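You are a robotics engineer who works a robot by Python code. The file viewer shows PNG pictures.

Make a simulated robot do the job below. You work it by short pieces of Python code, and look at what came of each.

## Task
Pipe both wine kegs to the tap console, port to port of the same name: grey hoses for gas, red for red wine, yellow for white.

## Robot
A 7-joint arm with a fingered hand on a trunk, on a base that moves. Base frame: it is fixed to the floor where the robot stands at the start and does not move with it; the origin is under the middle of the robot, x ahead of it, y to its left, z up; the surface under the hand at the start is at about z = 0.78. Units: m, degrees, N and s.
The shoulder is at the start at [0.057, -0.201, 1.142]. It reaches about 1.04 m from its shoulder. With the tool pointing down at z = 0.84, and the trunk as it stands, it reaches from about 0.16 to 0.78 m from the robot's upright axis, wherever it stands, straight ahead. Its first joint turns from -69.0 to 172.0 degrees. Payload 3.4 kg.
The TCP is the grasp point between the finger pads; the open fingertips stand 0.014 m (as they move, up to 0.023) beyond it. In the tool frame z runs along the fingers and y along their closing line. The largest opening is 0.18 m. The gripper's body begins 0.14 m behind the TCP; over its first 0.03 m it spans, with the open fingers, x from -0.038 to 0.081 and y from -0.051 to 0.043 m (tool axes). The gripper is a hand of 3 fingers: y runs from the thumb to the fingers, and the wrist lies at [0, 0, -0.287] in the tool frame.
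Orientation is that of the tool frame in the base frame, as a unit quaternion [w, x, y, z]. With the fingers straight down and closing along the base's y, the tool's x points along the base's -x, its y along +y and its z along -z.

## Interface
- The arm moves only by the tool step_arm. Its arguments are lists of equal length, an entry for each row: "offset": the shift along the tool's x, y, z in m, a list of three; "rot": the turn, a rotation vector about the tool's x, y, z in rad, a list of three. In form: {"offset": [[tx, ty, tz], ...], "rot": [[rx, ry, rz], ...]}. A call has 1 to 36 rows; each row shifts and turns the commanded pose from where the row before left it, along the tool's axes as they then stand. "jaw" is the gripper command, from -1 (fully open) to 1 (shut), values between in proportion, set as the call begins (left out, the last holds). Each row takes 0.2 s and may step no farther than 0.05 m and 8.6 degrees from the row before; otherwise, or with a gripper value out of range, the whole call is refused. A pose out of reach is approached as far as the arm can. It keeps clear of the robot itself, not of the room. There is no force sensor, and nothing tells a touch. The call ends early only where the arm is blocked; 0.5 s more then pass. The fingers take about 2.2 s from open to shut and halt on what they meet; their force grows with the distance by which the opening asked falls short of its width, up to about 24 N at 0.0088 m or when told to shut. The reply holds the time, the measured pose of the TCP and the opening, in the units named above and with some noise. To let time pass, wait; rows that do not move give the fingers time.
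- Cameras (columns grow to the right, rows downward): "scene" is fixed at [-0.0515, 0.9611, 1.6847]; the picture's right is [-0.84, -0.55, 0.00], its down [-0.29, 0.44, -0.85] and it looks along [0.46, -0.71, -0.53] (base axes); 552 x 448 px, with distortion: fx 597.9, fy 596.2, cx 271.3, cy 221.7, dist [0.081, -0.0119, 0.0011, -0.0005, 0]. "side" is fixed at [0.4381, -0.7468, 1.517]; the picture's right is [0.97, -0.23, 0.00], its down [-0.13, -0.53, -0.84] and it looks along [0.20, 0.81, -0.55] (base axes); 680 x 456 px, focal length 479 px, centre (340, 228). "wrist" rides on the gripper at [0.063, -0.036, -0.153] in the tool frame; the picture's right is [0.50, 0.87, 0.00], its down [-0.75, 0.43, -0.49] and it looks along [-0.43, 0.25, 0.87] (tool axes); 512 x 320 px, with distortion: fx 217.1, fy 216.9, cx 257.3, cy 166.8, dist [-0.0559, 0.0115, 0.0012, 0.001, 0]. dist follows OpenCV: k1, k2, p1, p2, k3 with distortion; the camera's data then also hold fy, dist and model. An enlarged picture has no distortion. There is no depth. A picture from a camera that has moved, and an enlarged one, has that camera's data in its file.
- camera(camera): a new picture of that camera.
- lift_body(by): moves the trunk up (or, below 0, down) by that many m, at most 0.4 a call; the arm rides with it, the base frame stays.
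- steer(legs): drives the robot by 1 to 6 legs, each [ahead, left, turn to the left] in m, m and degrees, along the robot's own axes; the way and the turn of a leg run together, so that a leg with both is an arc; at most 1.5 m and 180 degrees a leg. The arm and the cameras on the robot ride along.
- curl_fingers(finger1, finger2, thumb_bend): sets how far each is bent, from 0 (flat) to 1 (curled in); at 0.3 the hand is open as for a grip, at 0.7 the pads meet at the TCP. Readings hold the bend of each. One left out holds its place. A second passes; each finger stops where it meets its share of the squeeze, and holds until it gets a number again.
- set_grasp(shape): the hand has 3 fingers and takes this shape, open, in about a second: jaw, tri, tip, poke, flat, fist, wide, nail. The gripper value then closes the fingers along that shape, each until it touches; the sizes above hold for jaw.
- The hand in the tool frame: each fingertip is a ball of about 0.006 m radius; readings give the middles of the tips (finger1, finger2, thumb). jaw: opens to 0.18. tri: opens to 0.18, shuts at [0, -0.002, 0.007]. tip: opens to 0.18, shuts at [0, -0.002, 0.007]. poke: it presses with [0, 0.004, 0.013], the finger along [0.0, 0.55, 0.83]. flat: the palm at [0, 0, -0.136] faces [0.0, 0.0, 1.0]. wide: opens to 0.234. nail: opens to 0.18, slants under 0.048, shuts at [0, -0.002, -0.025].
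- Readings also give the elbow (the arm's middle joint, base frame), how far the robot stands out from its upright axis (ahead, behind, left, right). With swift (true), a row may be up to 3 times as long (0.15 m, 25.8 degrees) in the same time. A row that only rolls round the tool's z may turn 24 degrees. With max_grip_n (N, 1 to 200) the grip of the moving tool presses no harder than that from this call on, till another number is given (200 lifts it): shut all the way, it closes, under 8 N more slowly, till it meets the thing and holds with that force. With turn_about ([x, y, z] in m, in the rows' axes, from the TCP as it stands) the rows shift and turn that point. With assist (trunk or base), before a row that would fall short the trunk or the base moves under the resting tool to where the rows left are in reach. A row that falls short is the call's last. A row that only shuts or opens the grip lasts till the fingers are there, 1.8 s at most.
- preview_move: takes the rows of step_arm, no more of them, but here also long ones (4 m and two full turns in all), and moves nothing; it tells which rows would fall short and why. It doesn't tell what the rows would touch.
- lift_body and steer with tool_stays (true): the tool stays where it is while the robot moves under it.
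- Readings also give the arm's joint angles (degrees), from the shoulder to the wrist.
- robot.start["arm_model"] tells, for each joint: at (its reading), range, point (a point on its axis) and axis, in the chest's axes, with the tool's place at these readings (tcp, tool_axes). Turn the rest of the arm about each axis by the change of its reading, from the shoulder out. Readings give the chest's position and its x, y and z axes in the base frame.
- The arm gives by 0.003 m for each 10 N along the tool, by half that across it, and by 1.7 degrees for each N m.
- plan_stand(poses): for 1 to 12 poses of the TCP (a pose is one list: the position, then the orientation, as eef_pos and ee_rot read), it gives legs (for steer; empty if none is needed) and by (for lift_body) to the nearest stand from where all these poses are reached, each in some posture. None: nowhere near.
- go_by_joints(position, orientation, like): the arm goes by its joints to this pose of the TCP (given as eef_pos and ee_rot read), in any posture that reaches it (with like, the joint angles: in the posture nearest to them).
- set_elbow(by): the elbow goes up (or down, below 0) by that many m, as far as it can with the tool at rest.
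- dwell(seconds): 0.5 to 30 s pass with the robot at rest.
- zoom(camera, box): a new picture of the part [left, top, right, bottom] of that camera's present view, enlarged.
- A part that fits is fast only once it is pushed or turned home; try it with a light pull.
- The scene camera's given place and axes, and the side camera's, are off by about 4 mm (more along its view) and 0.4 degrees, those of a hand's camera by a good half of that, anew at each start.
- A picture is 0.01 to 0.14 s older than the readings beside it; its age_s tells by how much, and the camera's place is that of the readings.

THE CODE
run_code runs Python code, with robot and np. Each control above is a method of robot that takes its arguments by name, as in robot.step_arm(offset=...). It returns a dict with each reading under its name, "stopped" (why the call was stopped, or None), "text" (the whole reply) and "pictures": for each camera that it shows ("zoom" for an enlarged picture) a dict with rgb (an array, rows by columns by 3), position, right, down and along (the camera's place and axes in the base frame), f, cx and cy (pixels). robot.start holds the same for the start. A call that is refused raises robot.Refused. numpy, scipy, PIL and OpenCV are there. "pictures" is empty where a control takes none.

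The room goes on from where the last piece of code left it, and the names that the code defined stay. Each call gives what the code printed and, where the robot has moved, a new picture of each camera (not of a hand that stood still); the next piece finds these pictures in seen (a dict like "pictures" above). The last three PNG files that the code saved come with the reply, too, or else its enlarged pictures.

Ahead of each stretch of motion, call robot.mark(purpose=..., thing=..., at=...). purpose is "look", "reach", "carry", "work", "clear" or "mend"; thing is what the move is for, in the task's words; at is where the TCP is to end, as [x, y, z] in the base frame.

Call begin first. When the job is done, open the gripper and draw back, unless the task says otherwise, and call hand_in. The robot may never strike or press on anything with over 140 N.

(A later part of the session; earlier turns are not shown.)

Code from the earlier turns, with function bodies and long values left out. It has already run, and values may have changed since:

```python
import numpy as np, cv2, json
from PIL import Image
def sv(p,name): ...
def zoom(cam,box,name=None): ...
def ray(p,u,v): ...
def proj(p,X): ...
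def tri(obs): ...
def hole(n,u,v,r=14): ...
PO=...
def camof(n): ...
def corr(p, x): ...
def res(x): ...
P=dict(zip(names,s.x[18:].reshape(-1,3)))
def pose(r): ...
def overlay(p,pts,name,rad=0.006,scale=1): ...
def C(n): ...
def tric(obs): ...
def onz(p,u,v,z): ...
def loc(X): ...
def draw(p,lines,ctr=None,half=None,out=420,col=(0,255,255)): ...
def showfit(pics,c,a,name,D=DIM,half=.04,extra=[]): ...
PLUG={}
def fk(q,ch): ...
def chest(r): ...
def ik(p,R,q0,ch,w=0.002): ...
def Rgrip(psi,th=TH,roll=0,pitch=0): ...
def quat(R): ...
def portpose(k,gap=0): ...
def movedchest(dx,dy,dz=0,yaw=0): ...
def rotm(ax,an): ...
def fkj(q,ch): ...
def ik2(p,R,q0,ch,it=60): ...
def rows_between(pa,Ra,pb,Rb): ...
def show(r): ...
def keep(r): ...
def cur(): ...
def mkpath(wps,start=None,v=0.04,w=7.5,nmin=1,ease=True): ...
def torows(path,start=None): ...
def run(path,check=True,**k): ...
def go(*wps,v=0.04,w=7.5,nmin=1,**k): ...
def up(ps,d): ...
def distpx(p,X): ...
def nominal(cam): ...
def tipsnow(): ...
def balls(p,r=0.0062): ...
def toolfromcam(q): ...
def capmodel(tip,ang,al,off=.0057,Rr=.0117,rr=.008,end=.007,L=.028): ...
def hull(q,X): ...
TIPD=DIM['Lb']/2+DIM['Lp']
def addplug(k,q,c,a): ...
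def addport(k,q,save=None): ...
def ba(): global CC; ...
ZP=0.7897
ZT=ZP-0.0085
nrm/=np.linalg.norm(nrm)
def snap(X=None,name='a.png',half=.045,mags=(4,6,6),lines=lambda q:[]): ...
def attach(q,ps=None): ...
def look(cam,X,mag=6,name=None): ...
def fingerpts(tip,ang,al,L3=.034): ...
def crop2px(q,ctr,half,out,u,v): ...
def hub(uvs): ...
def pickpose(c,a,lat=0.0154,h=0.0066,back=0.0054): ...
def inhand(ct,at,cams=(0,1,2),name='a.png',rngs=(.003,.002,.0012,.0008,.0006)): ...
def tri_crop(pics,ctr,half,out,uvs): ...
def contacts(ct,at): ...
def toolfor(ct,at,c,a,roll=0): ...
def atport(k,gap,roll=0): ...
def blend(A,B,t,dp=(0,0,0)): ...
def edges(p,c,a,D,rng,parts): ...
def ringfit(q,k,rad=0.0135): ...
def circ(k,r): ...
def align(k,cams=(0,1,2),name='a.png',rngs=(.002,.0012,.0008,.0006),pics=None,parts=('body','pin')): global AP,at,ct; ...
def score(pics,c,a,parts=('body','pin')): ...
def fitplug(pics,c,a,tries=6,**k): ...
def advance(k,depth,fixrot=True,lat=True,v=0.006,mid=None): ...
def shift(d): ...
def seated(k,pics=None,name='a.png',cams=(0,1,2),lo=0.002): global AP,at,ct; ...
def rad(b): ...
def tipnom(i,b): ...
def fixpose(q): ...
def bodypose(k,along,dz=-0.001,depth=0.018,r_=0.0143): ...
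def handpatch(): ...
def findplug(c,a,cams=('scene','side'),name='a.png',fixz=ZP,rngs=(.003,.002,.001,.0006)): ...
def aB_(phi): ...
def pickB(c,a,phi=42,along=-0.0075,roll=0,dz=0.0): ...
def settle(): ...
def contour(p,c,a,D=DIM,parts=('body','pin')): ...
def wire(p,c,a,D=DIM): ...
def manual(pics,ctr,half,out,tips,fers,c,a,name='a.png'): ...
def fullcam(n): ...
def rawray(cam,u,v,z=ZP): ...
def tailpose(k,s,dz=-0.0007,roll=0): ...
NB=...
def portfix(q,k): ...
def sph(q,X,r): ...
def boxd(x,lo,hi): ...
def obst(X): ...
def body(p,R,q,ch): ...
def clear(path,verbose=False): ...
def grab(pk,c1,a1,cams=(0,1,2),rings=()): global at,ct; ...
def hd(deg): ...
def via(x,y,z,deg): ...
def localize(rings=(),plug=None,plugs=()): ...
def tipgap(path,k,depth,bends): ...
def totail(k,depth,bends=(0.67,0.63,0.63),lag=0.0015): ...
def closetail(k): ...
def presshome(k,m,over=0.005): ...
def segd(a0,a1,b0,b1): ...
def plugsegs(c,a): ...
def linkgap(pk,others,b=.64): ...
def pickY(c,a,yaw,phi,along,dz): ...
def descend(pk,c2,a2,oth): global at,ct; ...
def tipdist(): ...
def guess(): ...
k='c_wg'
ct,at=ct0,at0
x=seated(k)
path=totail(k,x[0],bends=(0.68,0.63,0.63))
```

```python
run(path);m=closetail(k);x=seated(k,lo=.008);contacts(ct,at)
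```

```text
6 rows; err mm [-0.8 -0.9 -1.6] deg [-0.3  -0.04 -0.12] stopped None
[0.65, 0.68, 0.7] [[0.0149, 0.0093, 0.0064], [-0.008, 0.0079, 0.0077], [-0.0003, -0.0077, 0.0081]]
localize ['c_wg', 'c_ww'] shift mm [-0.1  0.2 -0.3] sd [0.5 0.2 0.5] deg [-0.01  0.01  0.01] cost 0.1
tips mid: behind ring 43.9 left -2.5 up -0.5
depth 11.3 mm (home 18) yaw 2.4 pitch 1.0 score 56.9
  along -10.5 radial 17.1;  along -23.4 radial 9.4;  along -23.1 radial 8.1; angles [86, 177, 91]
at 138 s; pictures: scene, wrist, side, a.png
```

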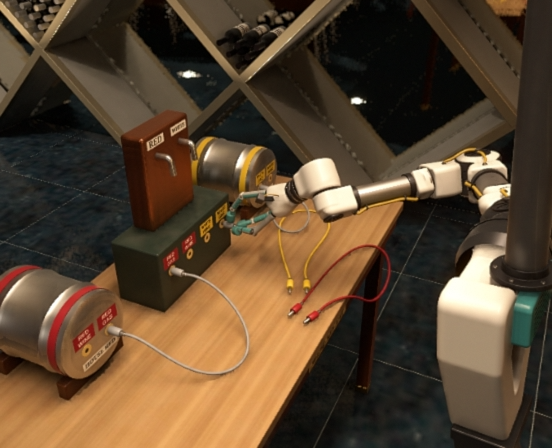

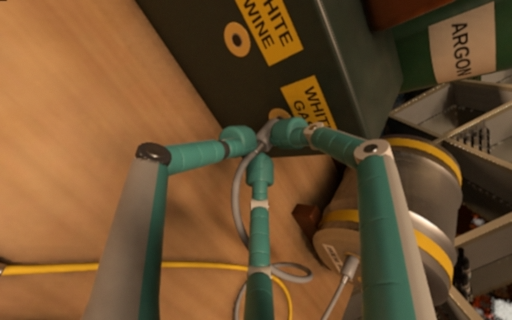

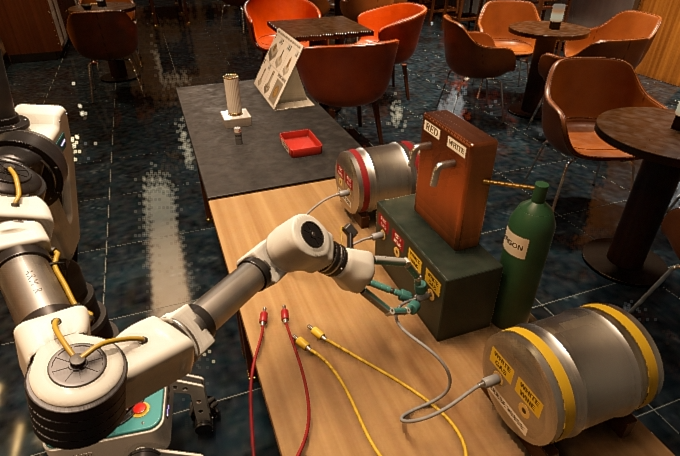

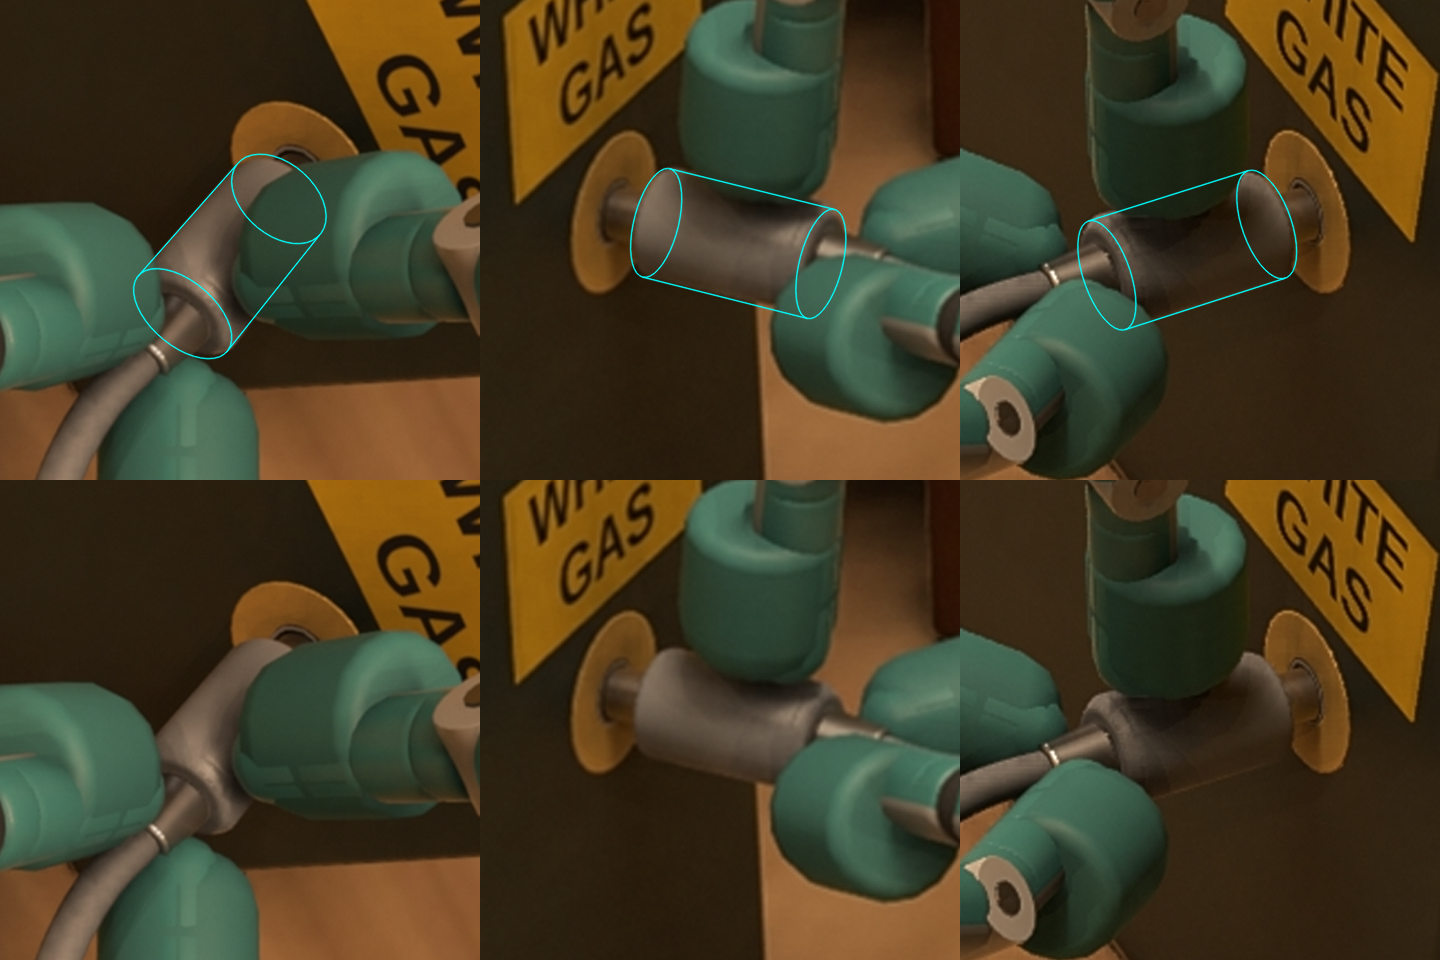

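```python
x=presshome(k,m)
```

```text
6 rows; err mm [-3.2  0.4 -1.3] deg [-0.17  0.35 -0.16] stopped None
[0.65, 0.68, 0.71] [[0.0149, 0.0093, 0.0064], [-0.009, 0.0086, 0.0078], [0.0005, -0.0051, 0.0063]]
localize ['c_ww'] shift mm [-0.1 -0.2 -0.1] sd [0.7 0.3 0.7] deg [-0.01  0.    0.  ] cost 0.1
depth 18.3 mm (home 18) yaw 2.2 pitch -0.6 score 45.3
  along -5.2 radial 16.0;  along -18.2 radial 9.1;  along -17.7 radial 7.6; angles [104, 179, 77]
at 140 s; pictures: scene, wrist, side, a.png
```

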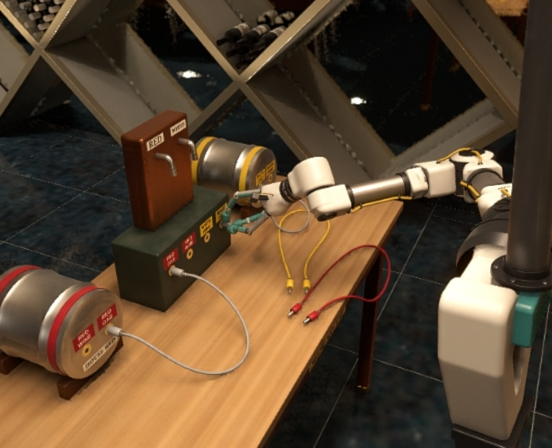

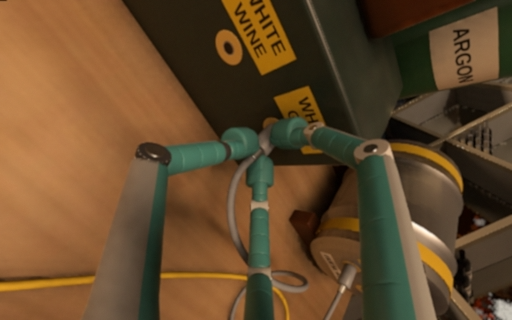

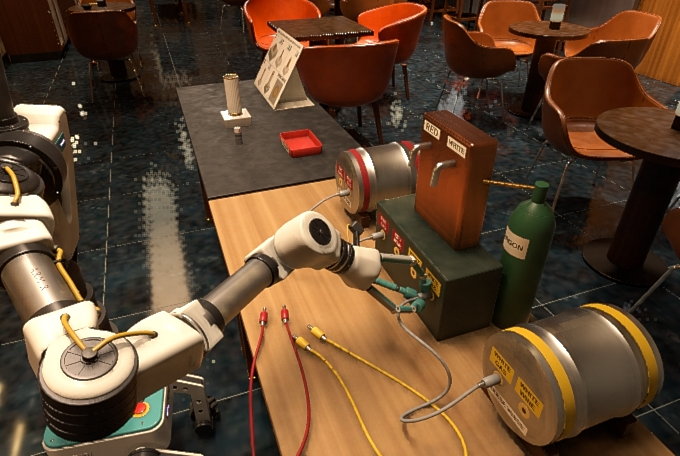

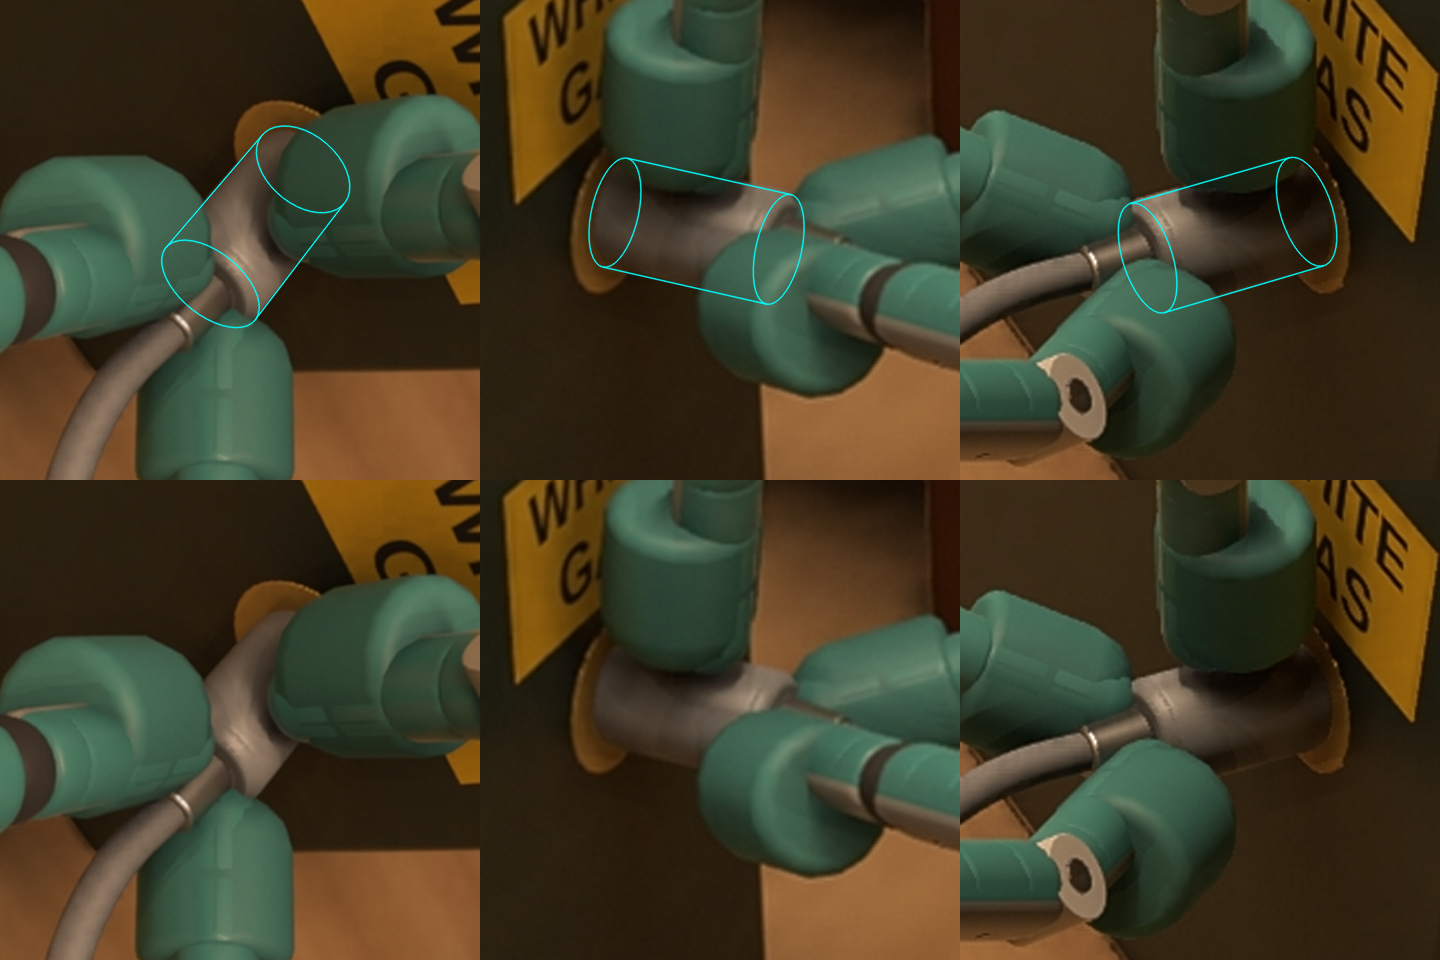

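```python
go(shift(-nrm*0.009),v=0.005);tipdist()
robot.mark(purpose='clear',thing='grey gas hose plug at console WHITE GAS',at=[float(v) for v in cur()[0]])
keep(robot.curl_fingers(finger1=0.65,finger2=0.635,thumb_bend=0.635))
localize(NB[k]);x=seated(k,lo=.012)
for n in('r1','r2'):
    PLUG[n]=findplug(*PLUG[n],name='b.png' if n=='r1' else 'c.png')
```

```text
4 rows; err mm [ 6.2  1.  -0.6] deg [ 0.24 -0.32  0.29] stopped None
bend [0.65, 0.68, 0.71] tips [[0.0149, 0.0093, 0.0064], [-0.0076, 0.009, 0.0085], [-0.0001, -0.0041, 0.0058]] tip distance 15.3
localize ['c_ww'] shift mm [ 0.  -0.1  0. ] sd [0.7 0.3 0.7] deg [-0. -0. -0.] cost 0.0
depth 18.0 mm (home 18) yaw 2.0 pitch -0.6 score 81.9
plug [0.4979 0.0232 0.7893] moved [ 0.2 -0.6 -0.4] heading 85.7 pitch -0.0 res 0.119 [64, 64]
plug [0.452  0.0257 0.7894] moved [ 0.2 -0.5 -0.3] heading 79.2 pitch -0.0 res 0.102 [63, 64]
at 142 s; pictures: scene, wrist, side, a.png, b.png, c.png
```

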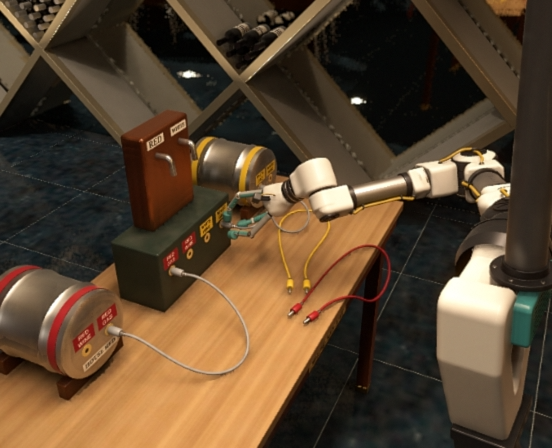

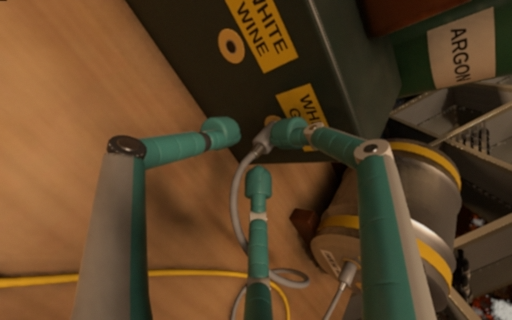

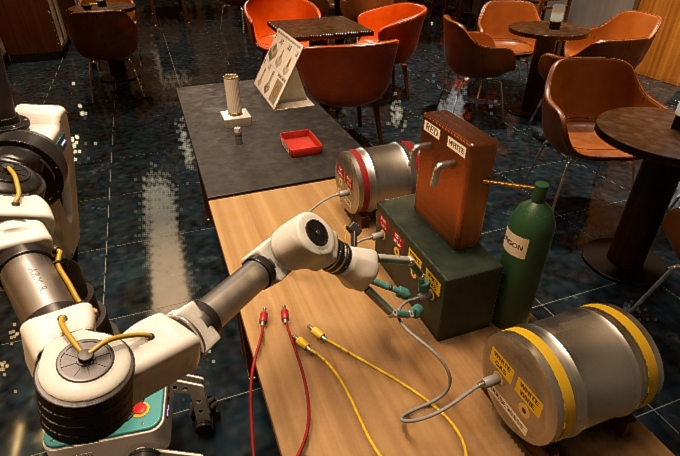

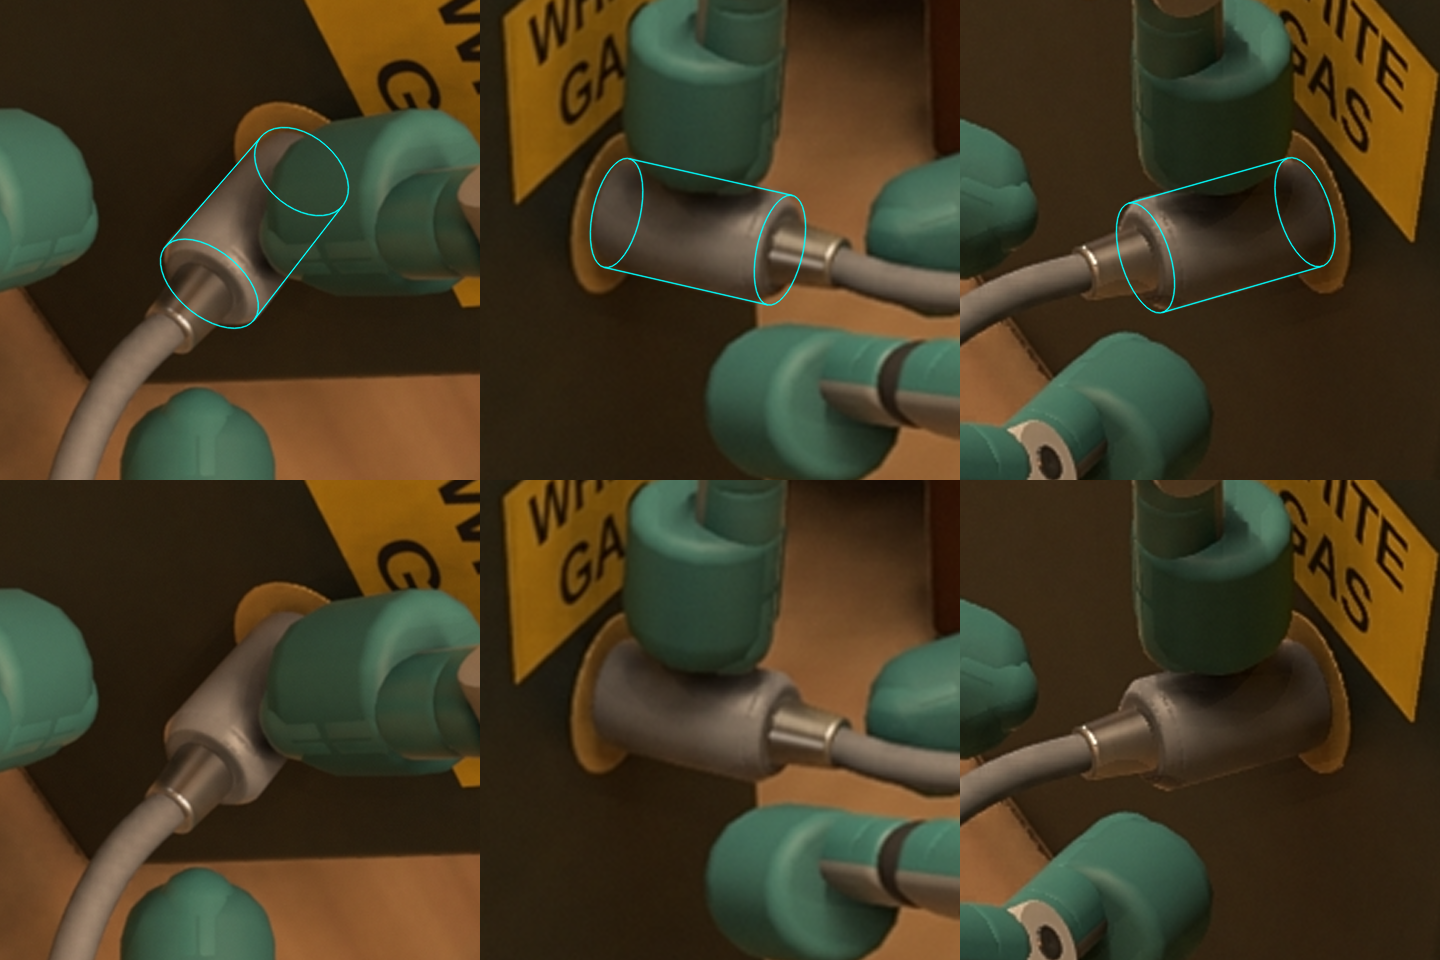

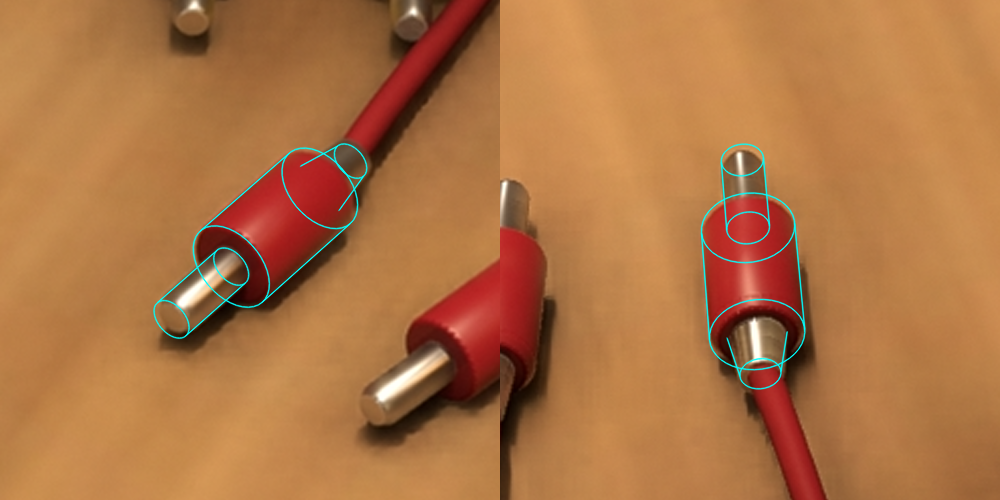

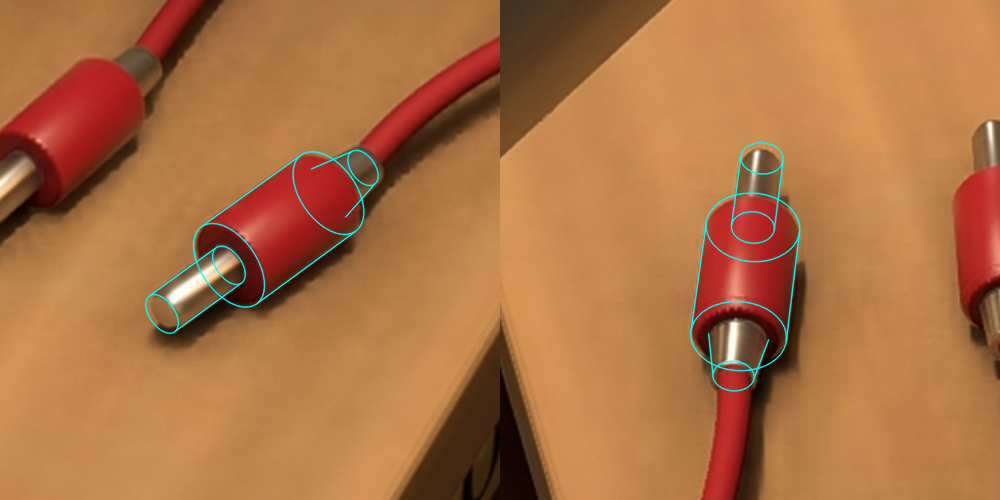

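```python
rows=[]
for cam in('scene','side'):
    row=[]
    for kk in('c_wg','c_rg','k_wg','k_rg'):
        q=portfix(look(cam,P[kk]-nrm*.012,6),kk)
        row.append(draw(q,[circ(kk,.0127)]+wire(q,P[kk]+nrm*(.0185-TIPD),nrm)[:2],P[kk]-nrm*.014,.024,450))
    rows.append(np.hstack(row))
Image.fromarray(np.vstack(rows)).save('a.png')
print(PO['c_wg'],PO['c_rw'],PO['c_ww'],PO['k_rw'],PO['k_ww'])
```

```text
[('sc_con', np.float64(373.62), np.float64(150.01)), ('si_con', np.float64(405.23), np.float64(371.48)), ('w0_con', np.float64(98.12), np.float64(69.79))] [('sc_con', np.float64(229.57), np.float64(286.1)), ('si_con', np.float64(263.86), np.float64(195.15)), ('w0_con', np.float64(326.84), np.float64(147.6))] [('sc_con', np.float64(306.79), np.float64(213.25)), ('si_con', np.float64(332.67), np.float64(280.99)), ('w0_con', np.float64(212.04), np.float64(108.54))] [('sc_red', np.float64(217.27), np.float64(315.18)), ('si_red', np.float64(256.6), np.float64(181.67)), ('w0_red', np.float64(303.74), np.float64(169.45))] [('sc_white', np.float64(327.43), np.float64(238.47)), ('si_white', np.float64(357.43), np.float64(345.84))]
at 142 s; pictures: a.png
```

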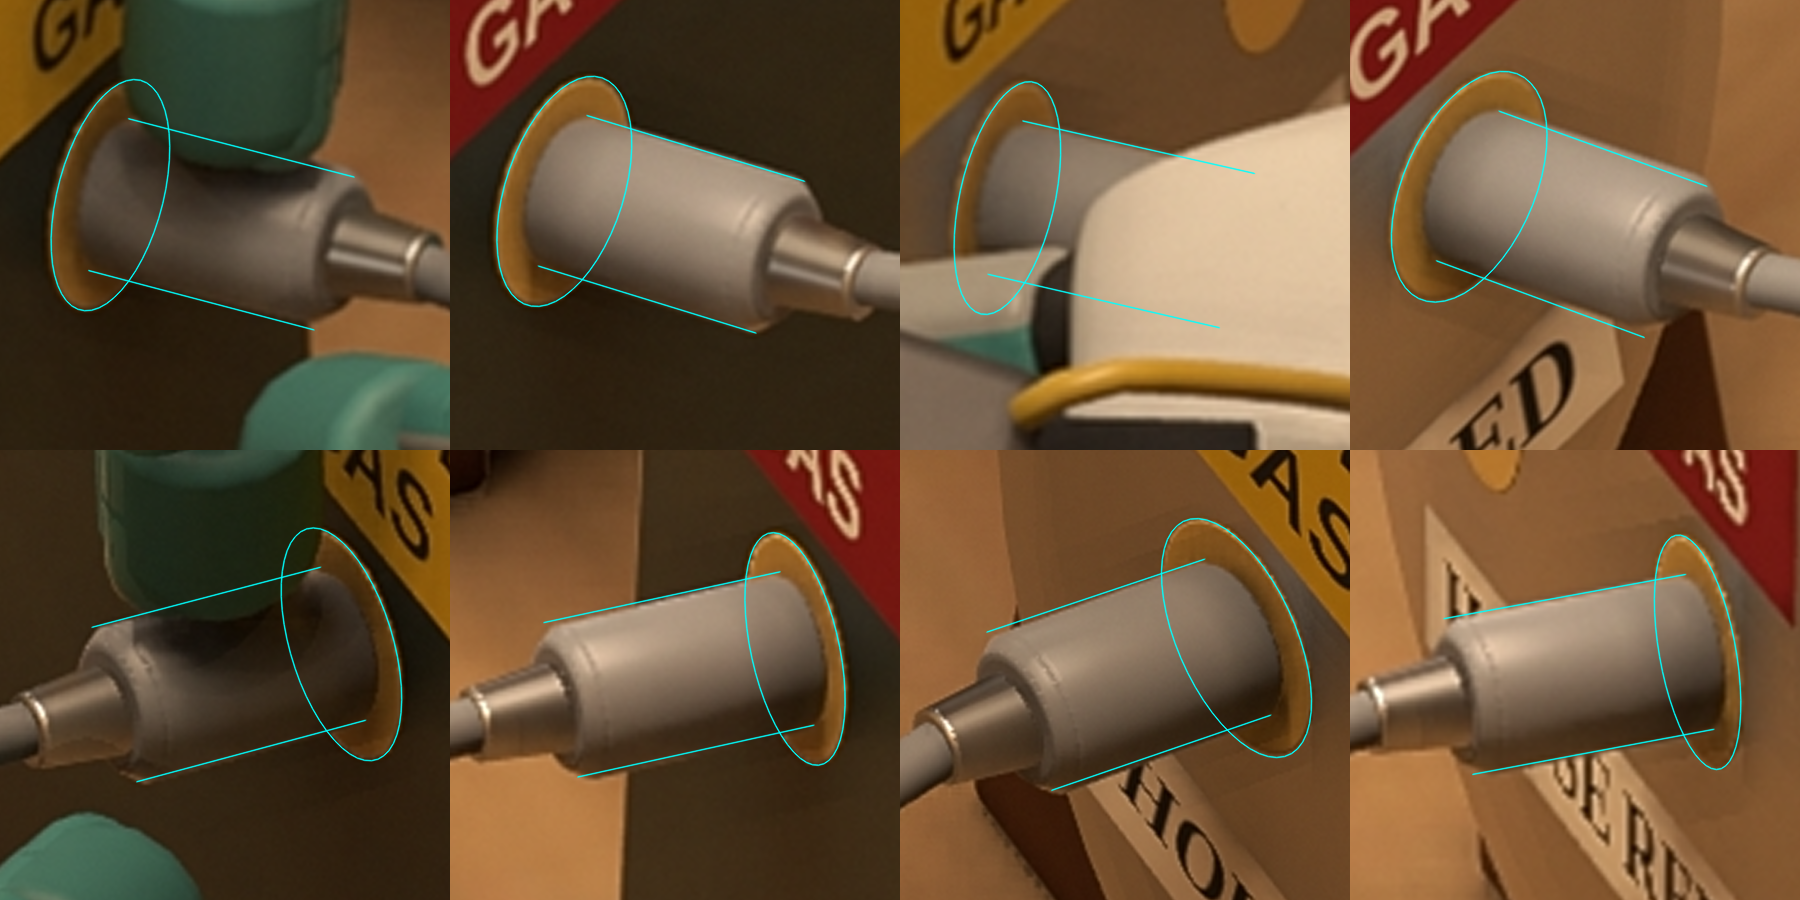

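```python
for n in('y1','y2'):
    PLUG[n]=findplug(*PLUG[n],name='b.png' if n=='y1' else 'c.png')
for n in('r1','r2','y1','y2'): PLUG[n]=(np.r_[PLUG[n][0][:2],ZP],PLUG[n][1])
c,a=PLUG['r1'];OTH=[PLUG[n] for n in('y1','y2','r2')]
pk=pickB(c,a,phi=42,dz=-0.0012);print(pk[0],linkgap(pk,OTH))
p,R=cur();w1=(p-nrm*0.025+[0,0,.03],R)
path=mkpath([w1,blend(w1,up(pk,.05),.55,[0,0,.035]),up(pk,.05),up(pk,.02)],v=.04,w=7.5);clear(path,True)
o,r_=torows(path);print(robot.preview_move(offset=o,rot=r_)['text'])
```

```text
plug [ 0.5573 -0.046   0.7896] moved [-0.  -0.3 -0.1] heading 120.5 pitch -0.1 res 0.051 [62, 64]
plug [ 0.5222 -0.067   0.7896] moved [ 0.1 -0.3 -0.1] heading 120.6 pitch -0.1 res 0.091 [64, 64]
[0.4973 0.0161 0.7994] [3.8, 12.9]
[ 0.734 -0.082  0.902] [ 71.  68. -75. 119.  36. -54. 118.] (0.033, 'J2_0', 'console')
[ 0.709 -0.083  0.914] [ 72.  72. -75. 124.  40. -52. 114.] (0.059, 'J2_0', 'console')
[ 0.688 -0.077  0.914] [ 72.  76. -75. 126.  46. -46. 106.] (0.079, 'J2_0', 'console')
[ 0.667 -0.068  0.914] [ 73.  79. -75. 127.  54. -42.  95.] (0.098, 'J2_0', 'console')
[ 0.647 -0.057  0.914] [ 74.  81. -75. 128.  64. -39.  83.] (0.117, 'J2_0', 'console')
[ 0.628 -0.045  0.914] [ 75.  83. -75. 129.  76. -38.  70.] (0.136, 'J2_0', 'console')
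[ 0.608 -0.033  0.914] [ 76.  84. -74. 129.  87. -39.  56.] (0.155, 'J2_0', 'console')
[ 0.586 -0.024  0.912] [ 77.  84. -73. 128.  98. -41.  43.] (0.176, 'J2_0', 'console')
[ 0.56  -0.012  0.906] [ 77.  85. -72. 128. 107. -44.  32.] (0.195, 'J2_1', 'console')
[0.533 0.    0.894] [ 76.  85. -72. 127. 113. -47.  23.] (0.215, 'J2_1', 'console')
[0.511 0.01  0.877] [ 75.  84. -72. 126. 118. -50.  13.] (0.23, 'J1_1', 'console')
[0.498 0.016 0.858] [ 74.  81. -73. 123. 121. -54.   5.] (0.231, 'J1_1', 'console')
[0.497 0.016 0.833] [ 71.  79. -73. 120. 122. -55.  -0.] (0.228, 'J1_1', 'console')
[0.497 0.016 0.819] [ 70.  79. -74. 120. 121. -54.  -1.] (0.228, 'J1_1', 'console')
min clearance (0.033, 'J2_0', 'console') at row 0 of 14 last (0.228, 'J1_1', 'console') lowest arm part 0.101 q end [ 70.  79. -74. 120. 121. -54.  -1.]
every row is in reach
fingertips at the last pose, as now bent (base frame): [[0.498, 0.033, 0.828], [0.516, 0.013, 0.807], [0.477, 0.015, 0.807]]
at 142 s; pictures: scene, wrist, side, b.png, c.png
```

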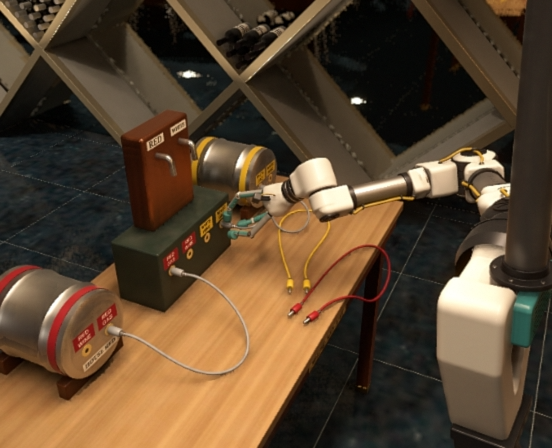

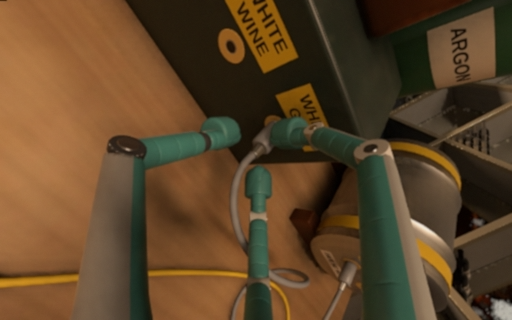

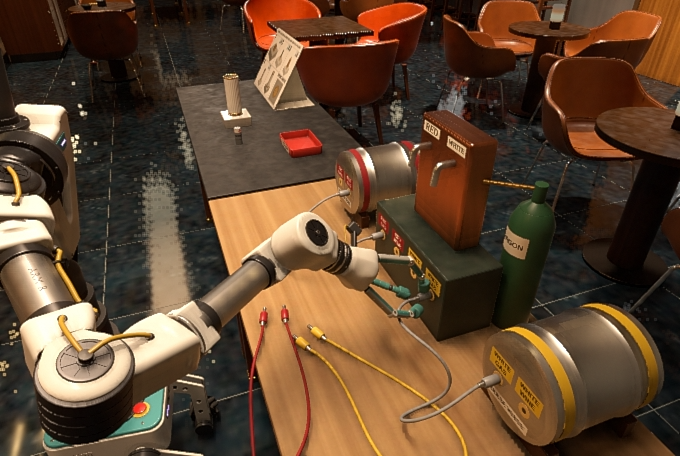

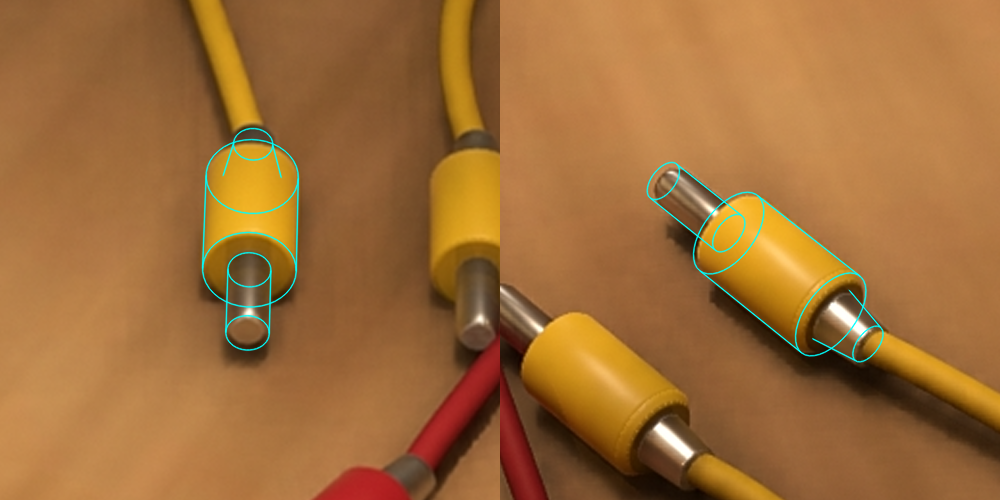

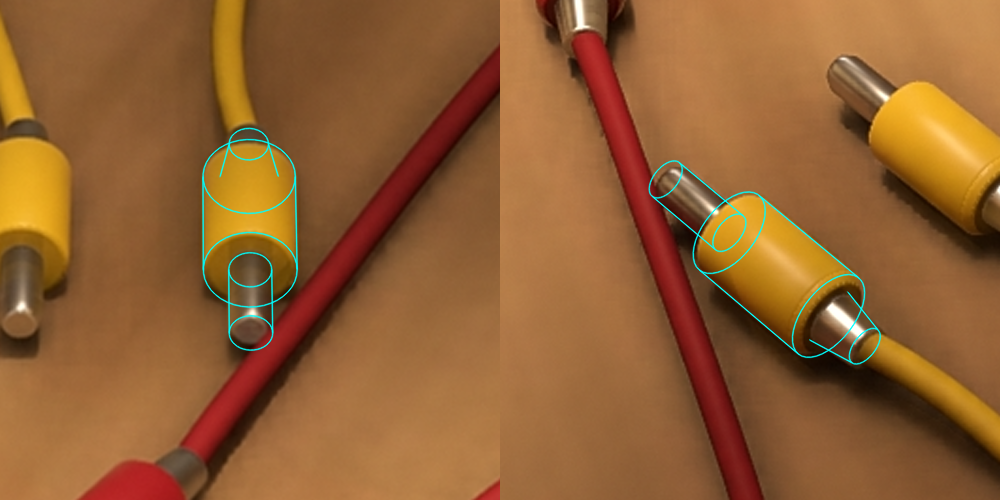

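```python
robot.mark(purpose='reach',thing='red wine hose, first plug',at=[float(v) for v in pk[0]])
r=run(path,jaw=0.68,max_grip_n=10);print(r['bend'],r['fingertips'])
localize(plugs=[PLUG[n] for n in('r1','r2','y1','y2')])
c2,a2=findplug(c,a,cams=('wrist',))
pk=pickB(c2,a2,phi=42,dz=-0.0012);print(linkgap(pk,OTH))
```

```text
14 rows; err mm [-1.4 -0.6  1.7] deg [0.55 0.06 0.11] stopped None
[0.64, 0.63, 0.63] [[0.0176, 0.0099, 0.0068], [-0.0174, 0.0115, 0.0087], [0.0001, -0.0217, 0.0067]]
localize ['plug', 'plug', 'plug', 'plug'] shift mm [0.7 0.7 0.1] sd [0.2 0.2 0.4] deg [ 0.06  0.04 -0.02] cost 1.9
plug [0.4976 0.023  0.7897] moved [-0.3 -0.1  0. ] heading 85.7 pitch 0.0 res 0.043 [54]
[4.0, 12.6]
at 145 s; pictures: scene, wrist, side, a.png
```

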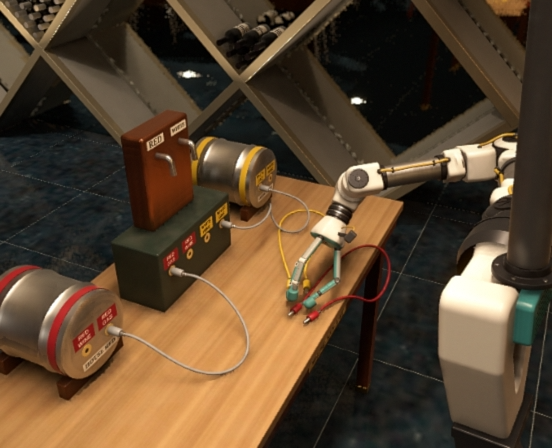

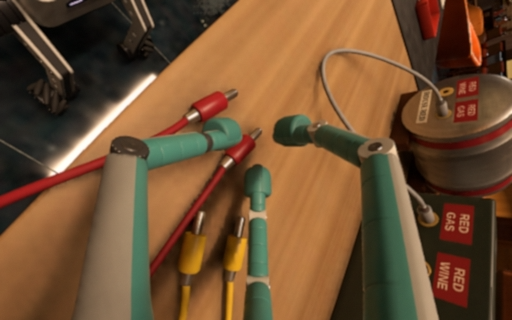

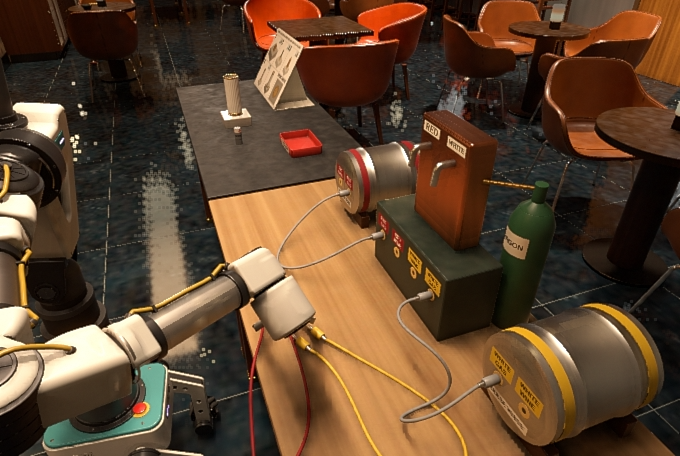

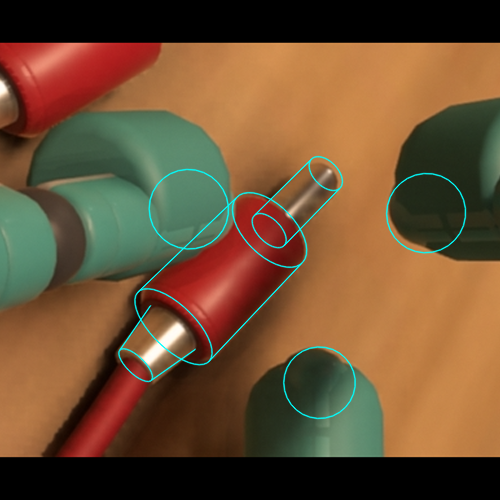

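```python
descend(pk,c2,a2,OTH);snap(c2);print(ZT)
```

```text
4 rows; err mm [-0.8 -0.   0.8] deg [-0.33  0.25  0.23] stopped None
localize ['plug', 'plug', 'plug', 'plug'] shift mm [1.1 0.1 0.3] sd [0.2 0.2 0.3] deg [ 0.03  0.03 -0.01] cost 2.0
off target [0.1 0.  1. ] tip heights over axis [21.0, -2.1, -1.5]
  along 11.5 radial 21.0;  along -6.9 radial 18.8;  along -8.7 radial 16.7; angles [97, 168, 95]
0.7812
at 146 s; pictures: scene, wrist, side, a.png
```

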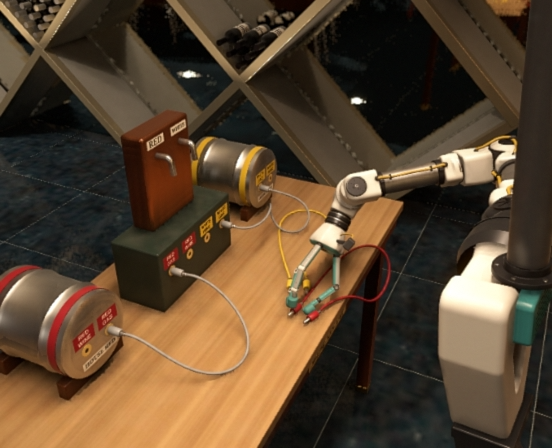

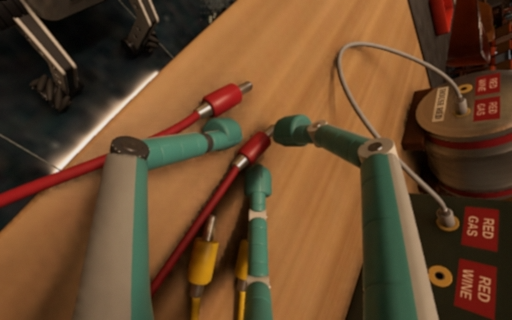

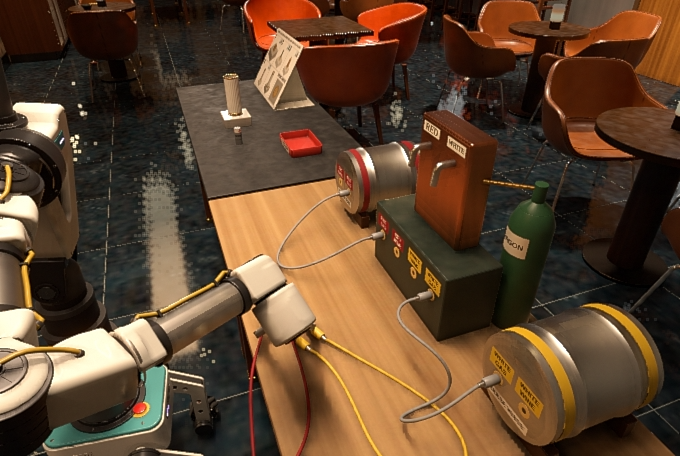

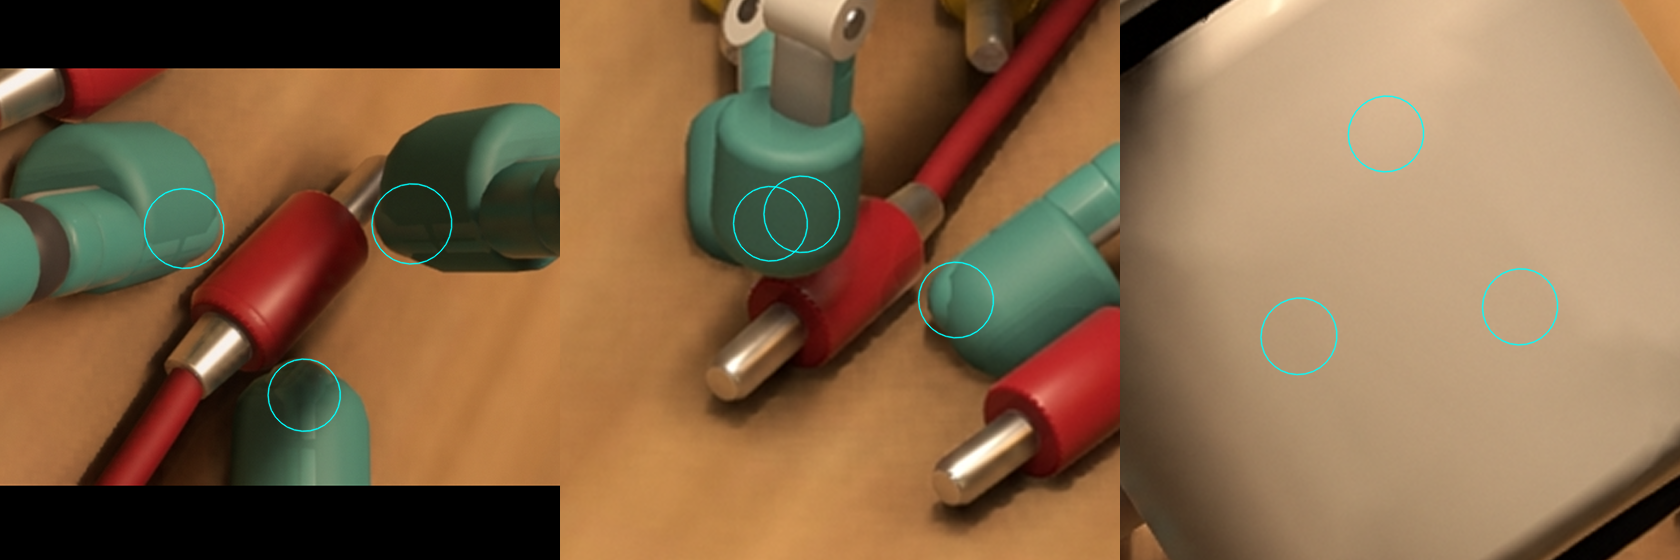

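```python
keep(robot.curl_fingers(finger1=0.668,finger2=0.71,thumb_bend=0.71));tipdist()
localize(plugs=OTH)
ct,at,pics=inhand(ct,at,cams=(0,1));contacts(ct,at)
```

```text
bend [0.66, 0.66, 0.66] tips [[0.0139, 0.008, 0.0069], [-0.0134, 0.0077, 0.0088], [-0.0001, -0.0163, 0.0083]] tip distance 27.4
localize ['plug', 'plug'] shift mm [ 1.3 -0.1  0.7] sd [0.3 0.2 0.4] deg [ 0.01  0.01 -0.05] cost 1.6
plug [0.496  0.0241 0.7894] heading 88.4 pitch -0.0 in tool [-0.0005 -0.0023  0.0135] [0.6072 0.2969 0.737 ] res 0.102 [42, 49]
  along 6.9 radial 17.6;  along -8.3 radial 14.7;  along -7.7 radial 12.8; angles [89, 169, 103]
at 147 s; pictures: scene, wrist, side, a.png
```

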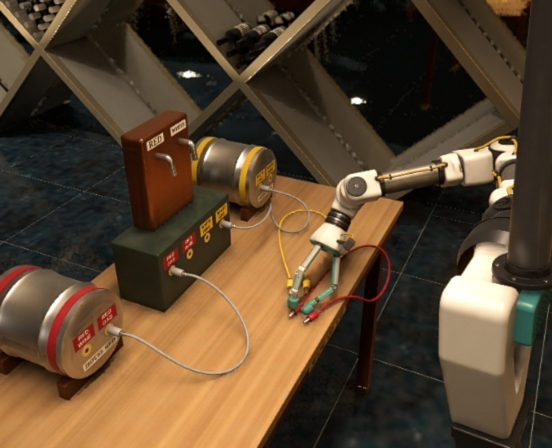

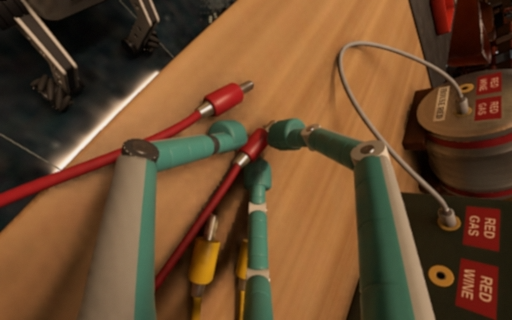

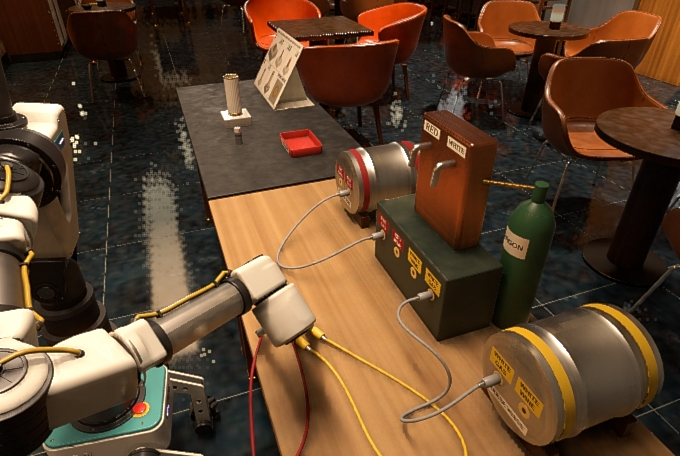

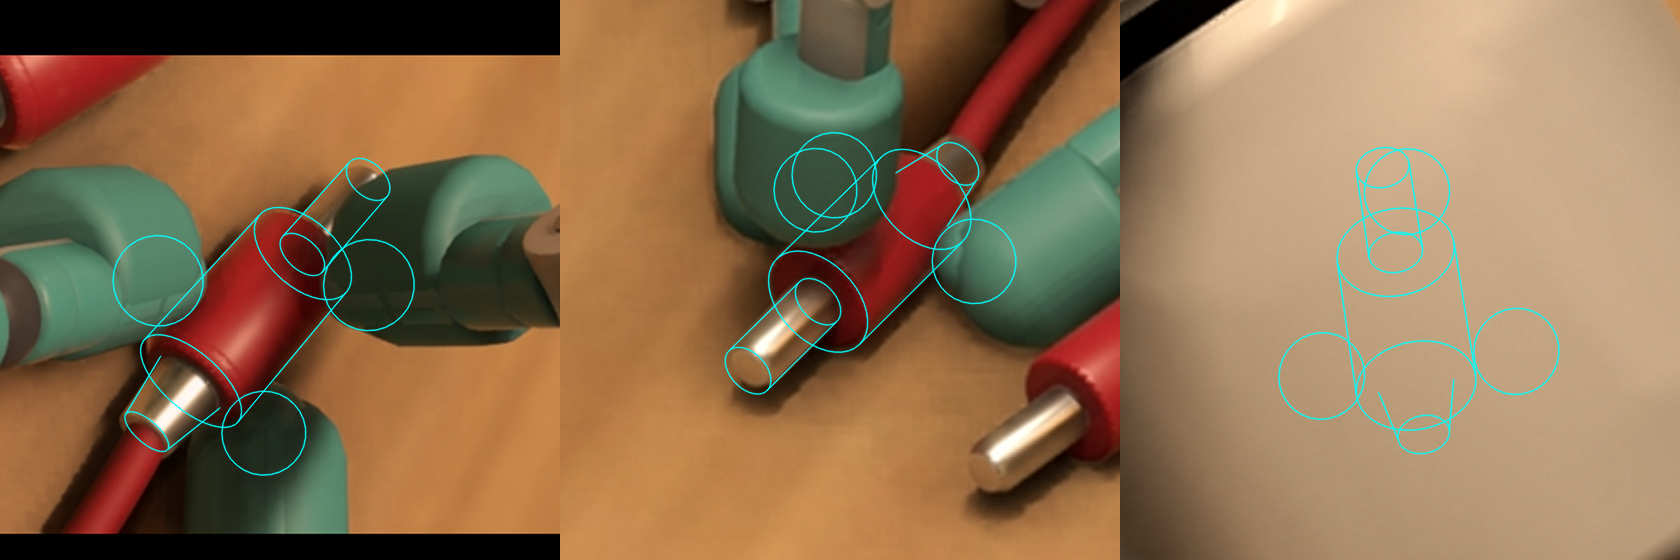

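```python
k='c_rw'
robot.mark(purpose='carry',thing='red wine hose plug to console RED WINE port',at=[float(v) for v in atport(k,0.012)[0]])
c0=cur();run([up(c0,z) for z in(.001,.002,.003,.006,.011,.017,.021)]);tipdist()
localize(plugs=OTH)
ct,at,pics=inhand(ct,at,cams=(0,1));contacts(ct,at)
```

```text
7 rows; err mm [ 0.7 -0.2 -2. ] deg [ 0.05 -0.2   0.07] stopped None
bend [0.66, 0.66, 0.68] tips [[0.0139, 0.008, 0.0069], [-0.0131, 0.0069, 0.0091], [-0.0001, -0.0154, 0.01]] tip distance 25.8
localize ['plug', 'plug'] shift mm [1.6 0.6 1. ] sd [0.3 0.2 0.5] deg [ 0.01 -0.   -0.05] cost 2.8
plug [0.4989 0.0252 0.8086] heading 83.2 pitch 2.8 in tool [-0.0012 -0.0014  0.0144] [0.5921 0.3937 0.7031] res 0.118 [40, 46]
  along 7.4 radial 17.9;  along -7.5 radial 13.5;  along -8.0 radial 12.4; angles [91, 173, 96]
at 149 s; pictures: scene, wrist, side, a.png
```

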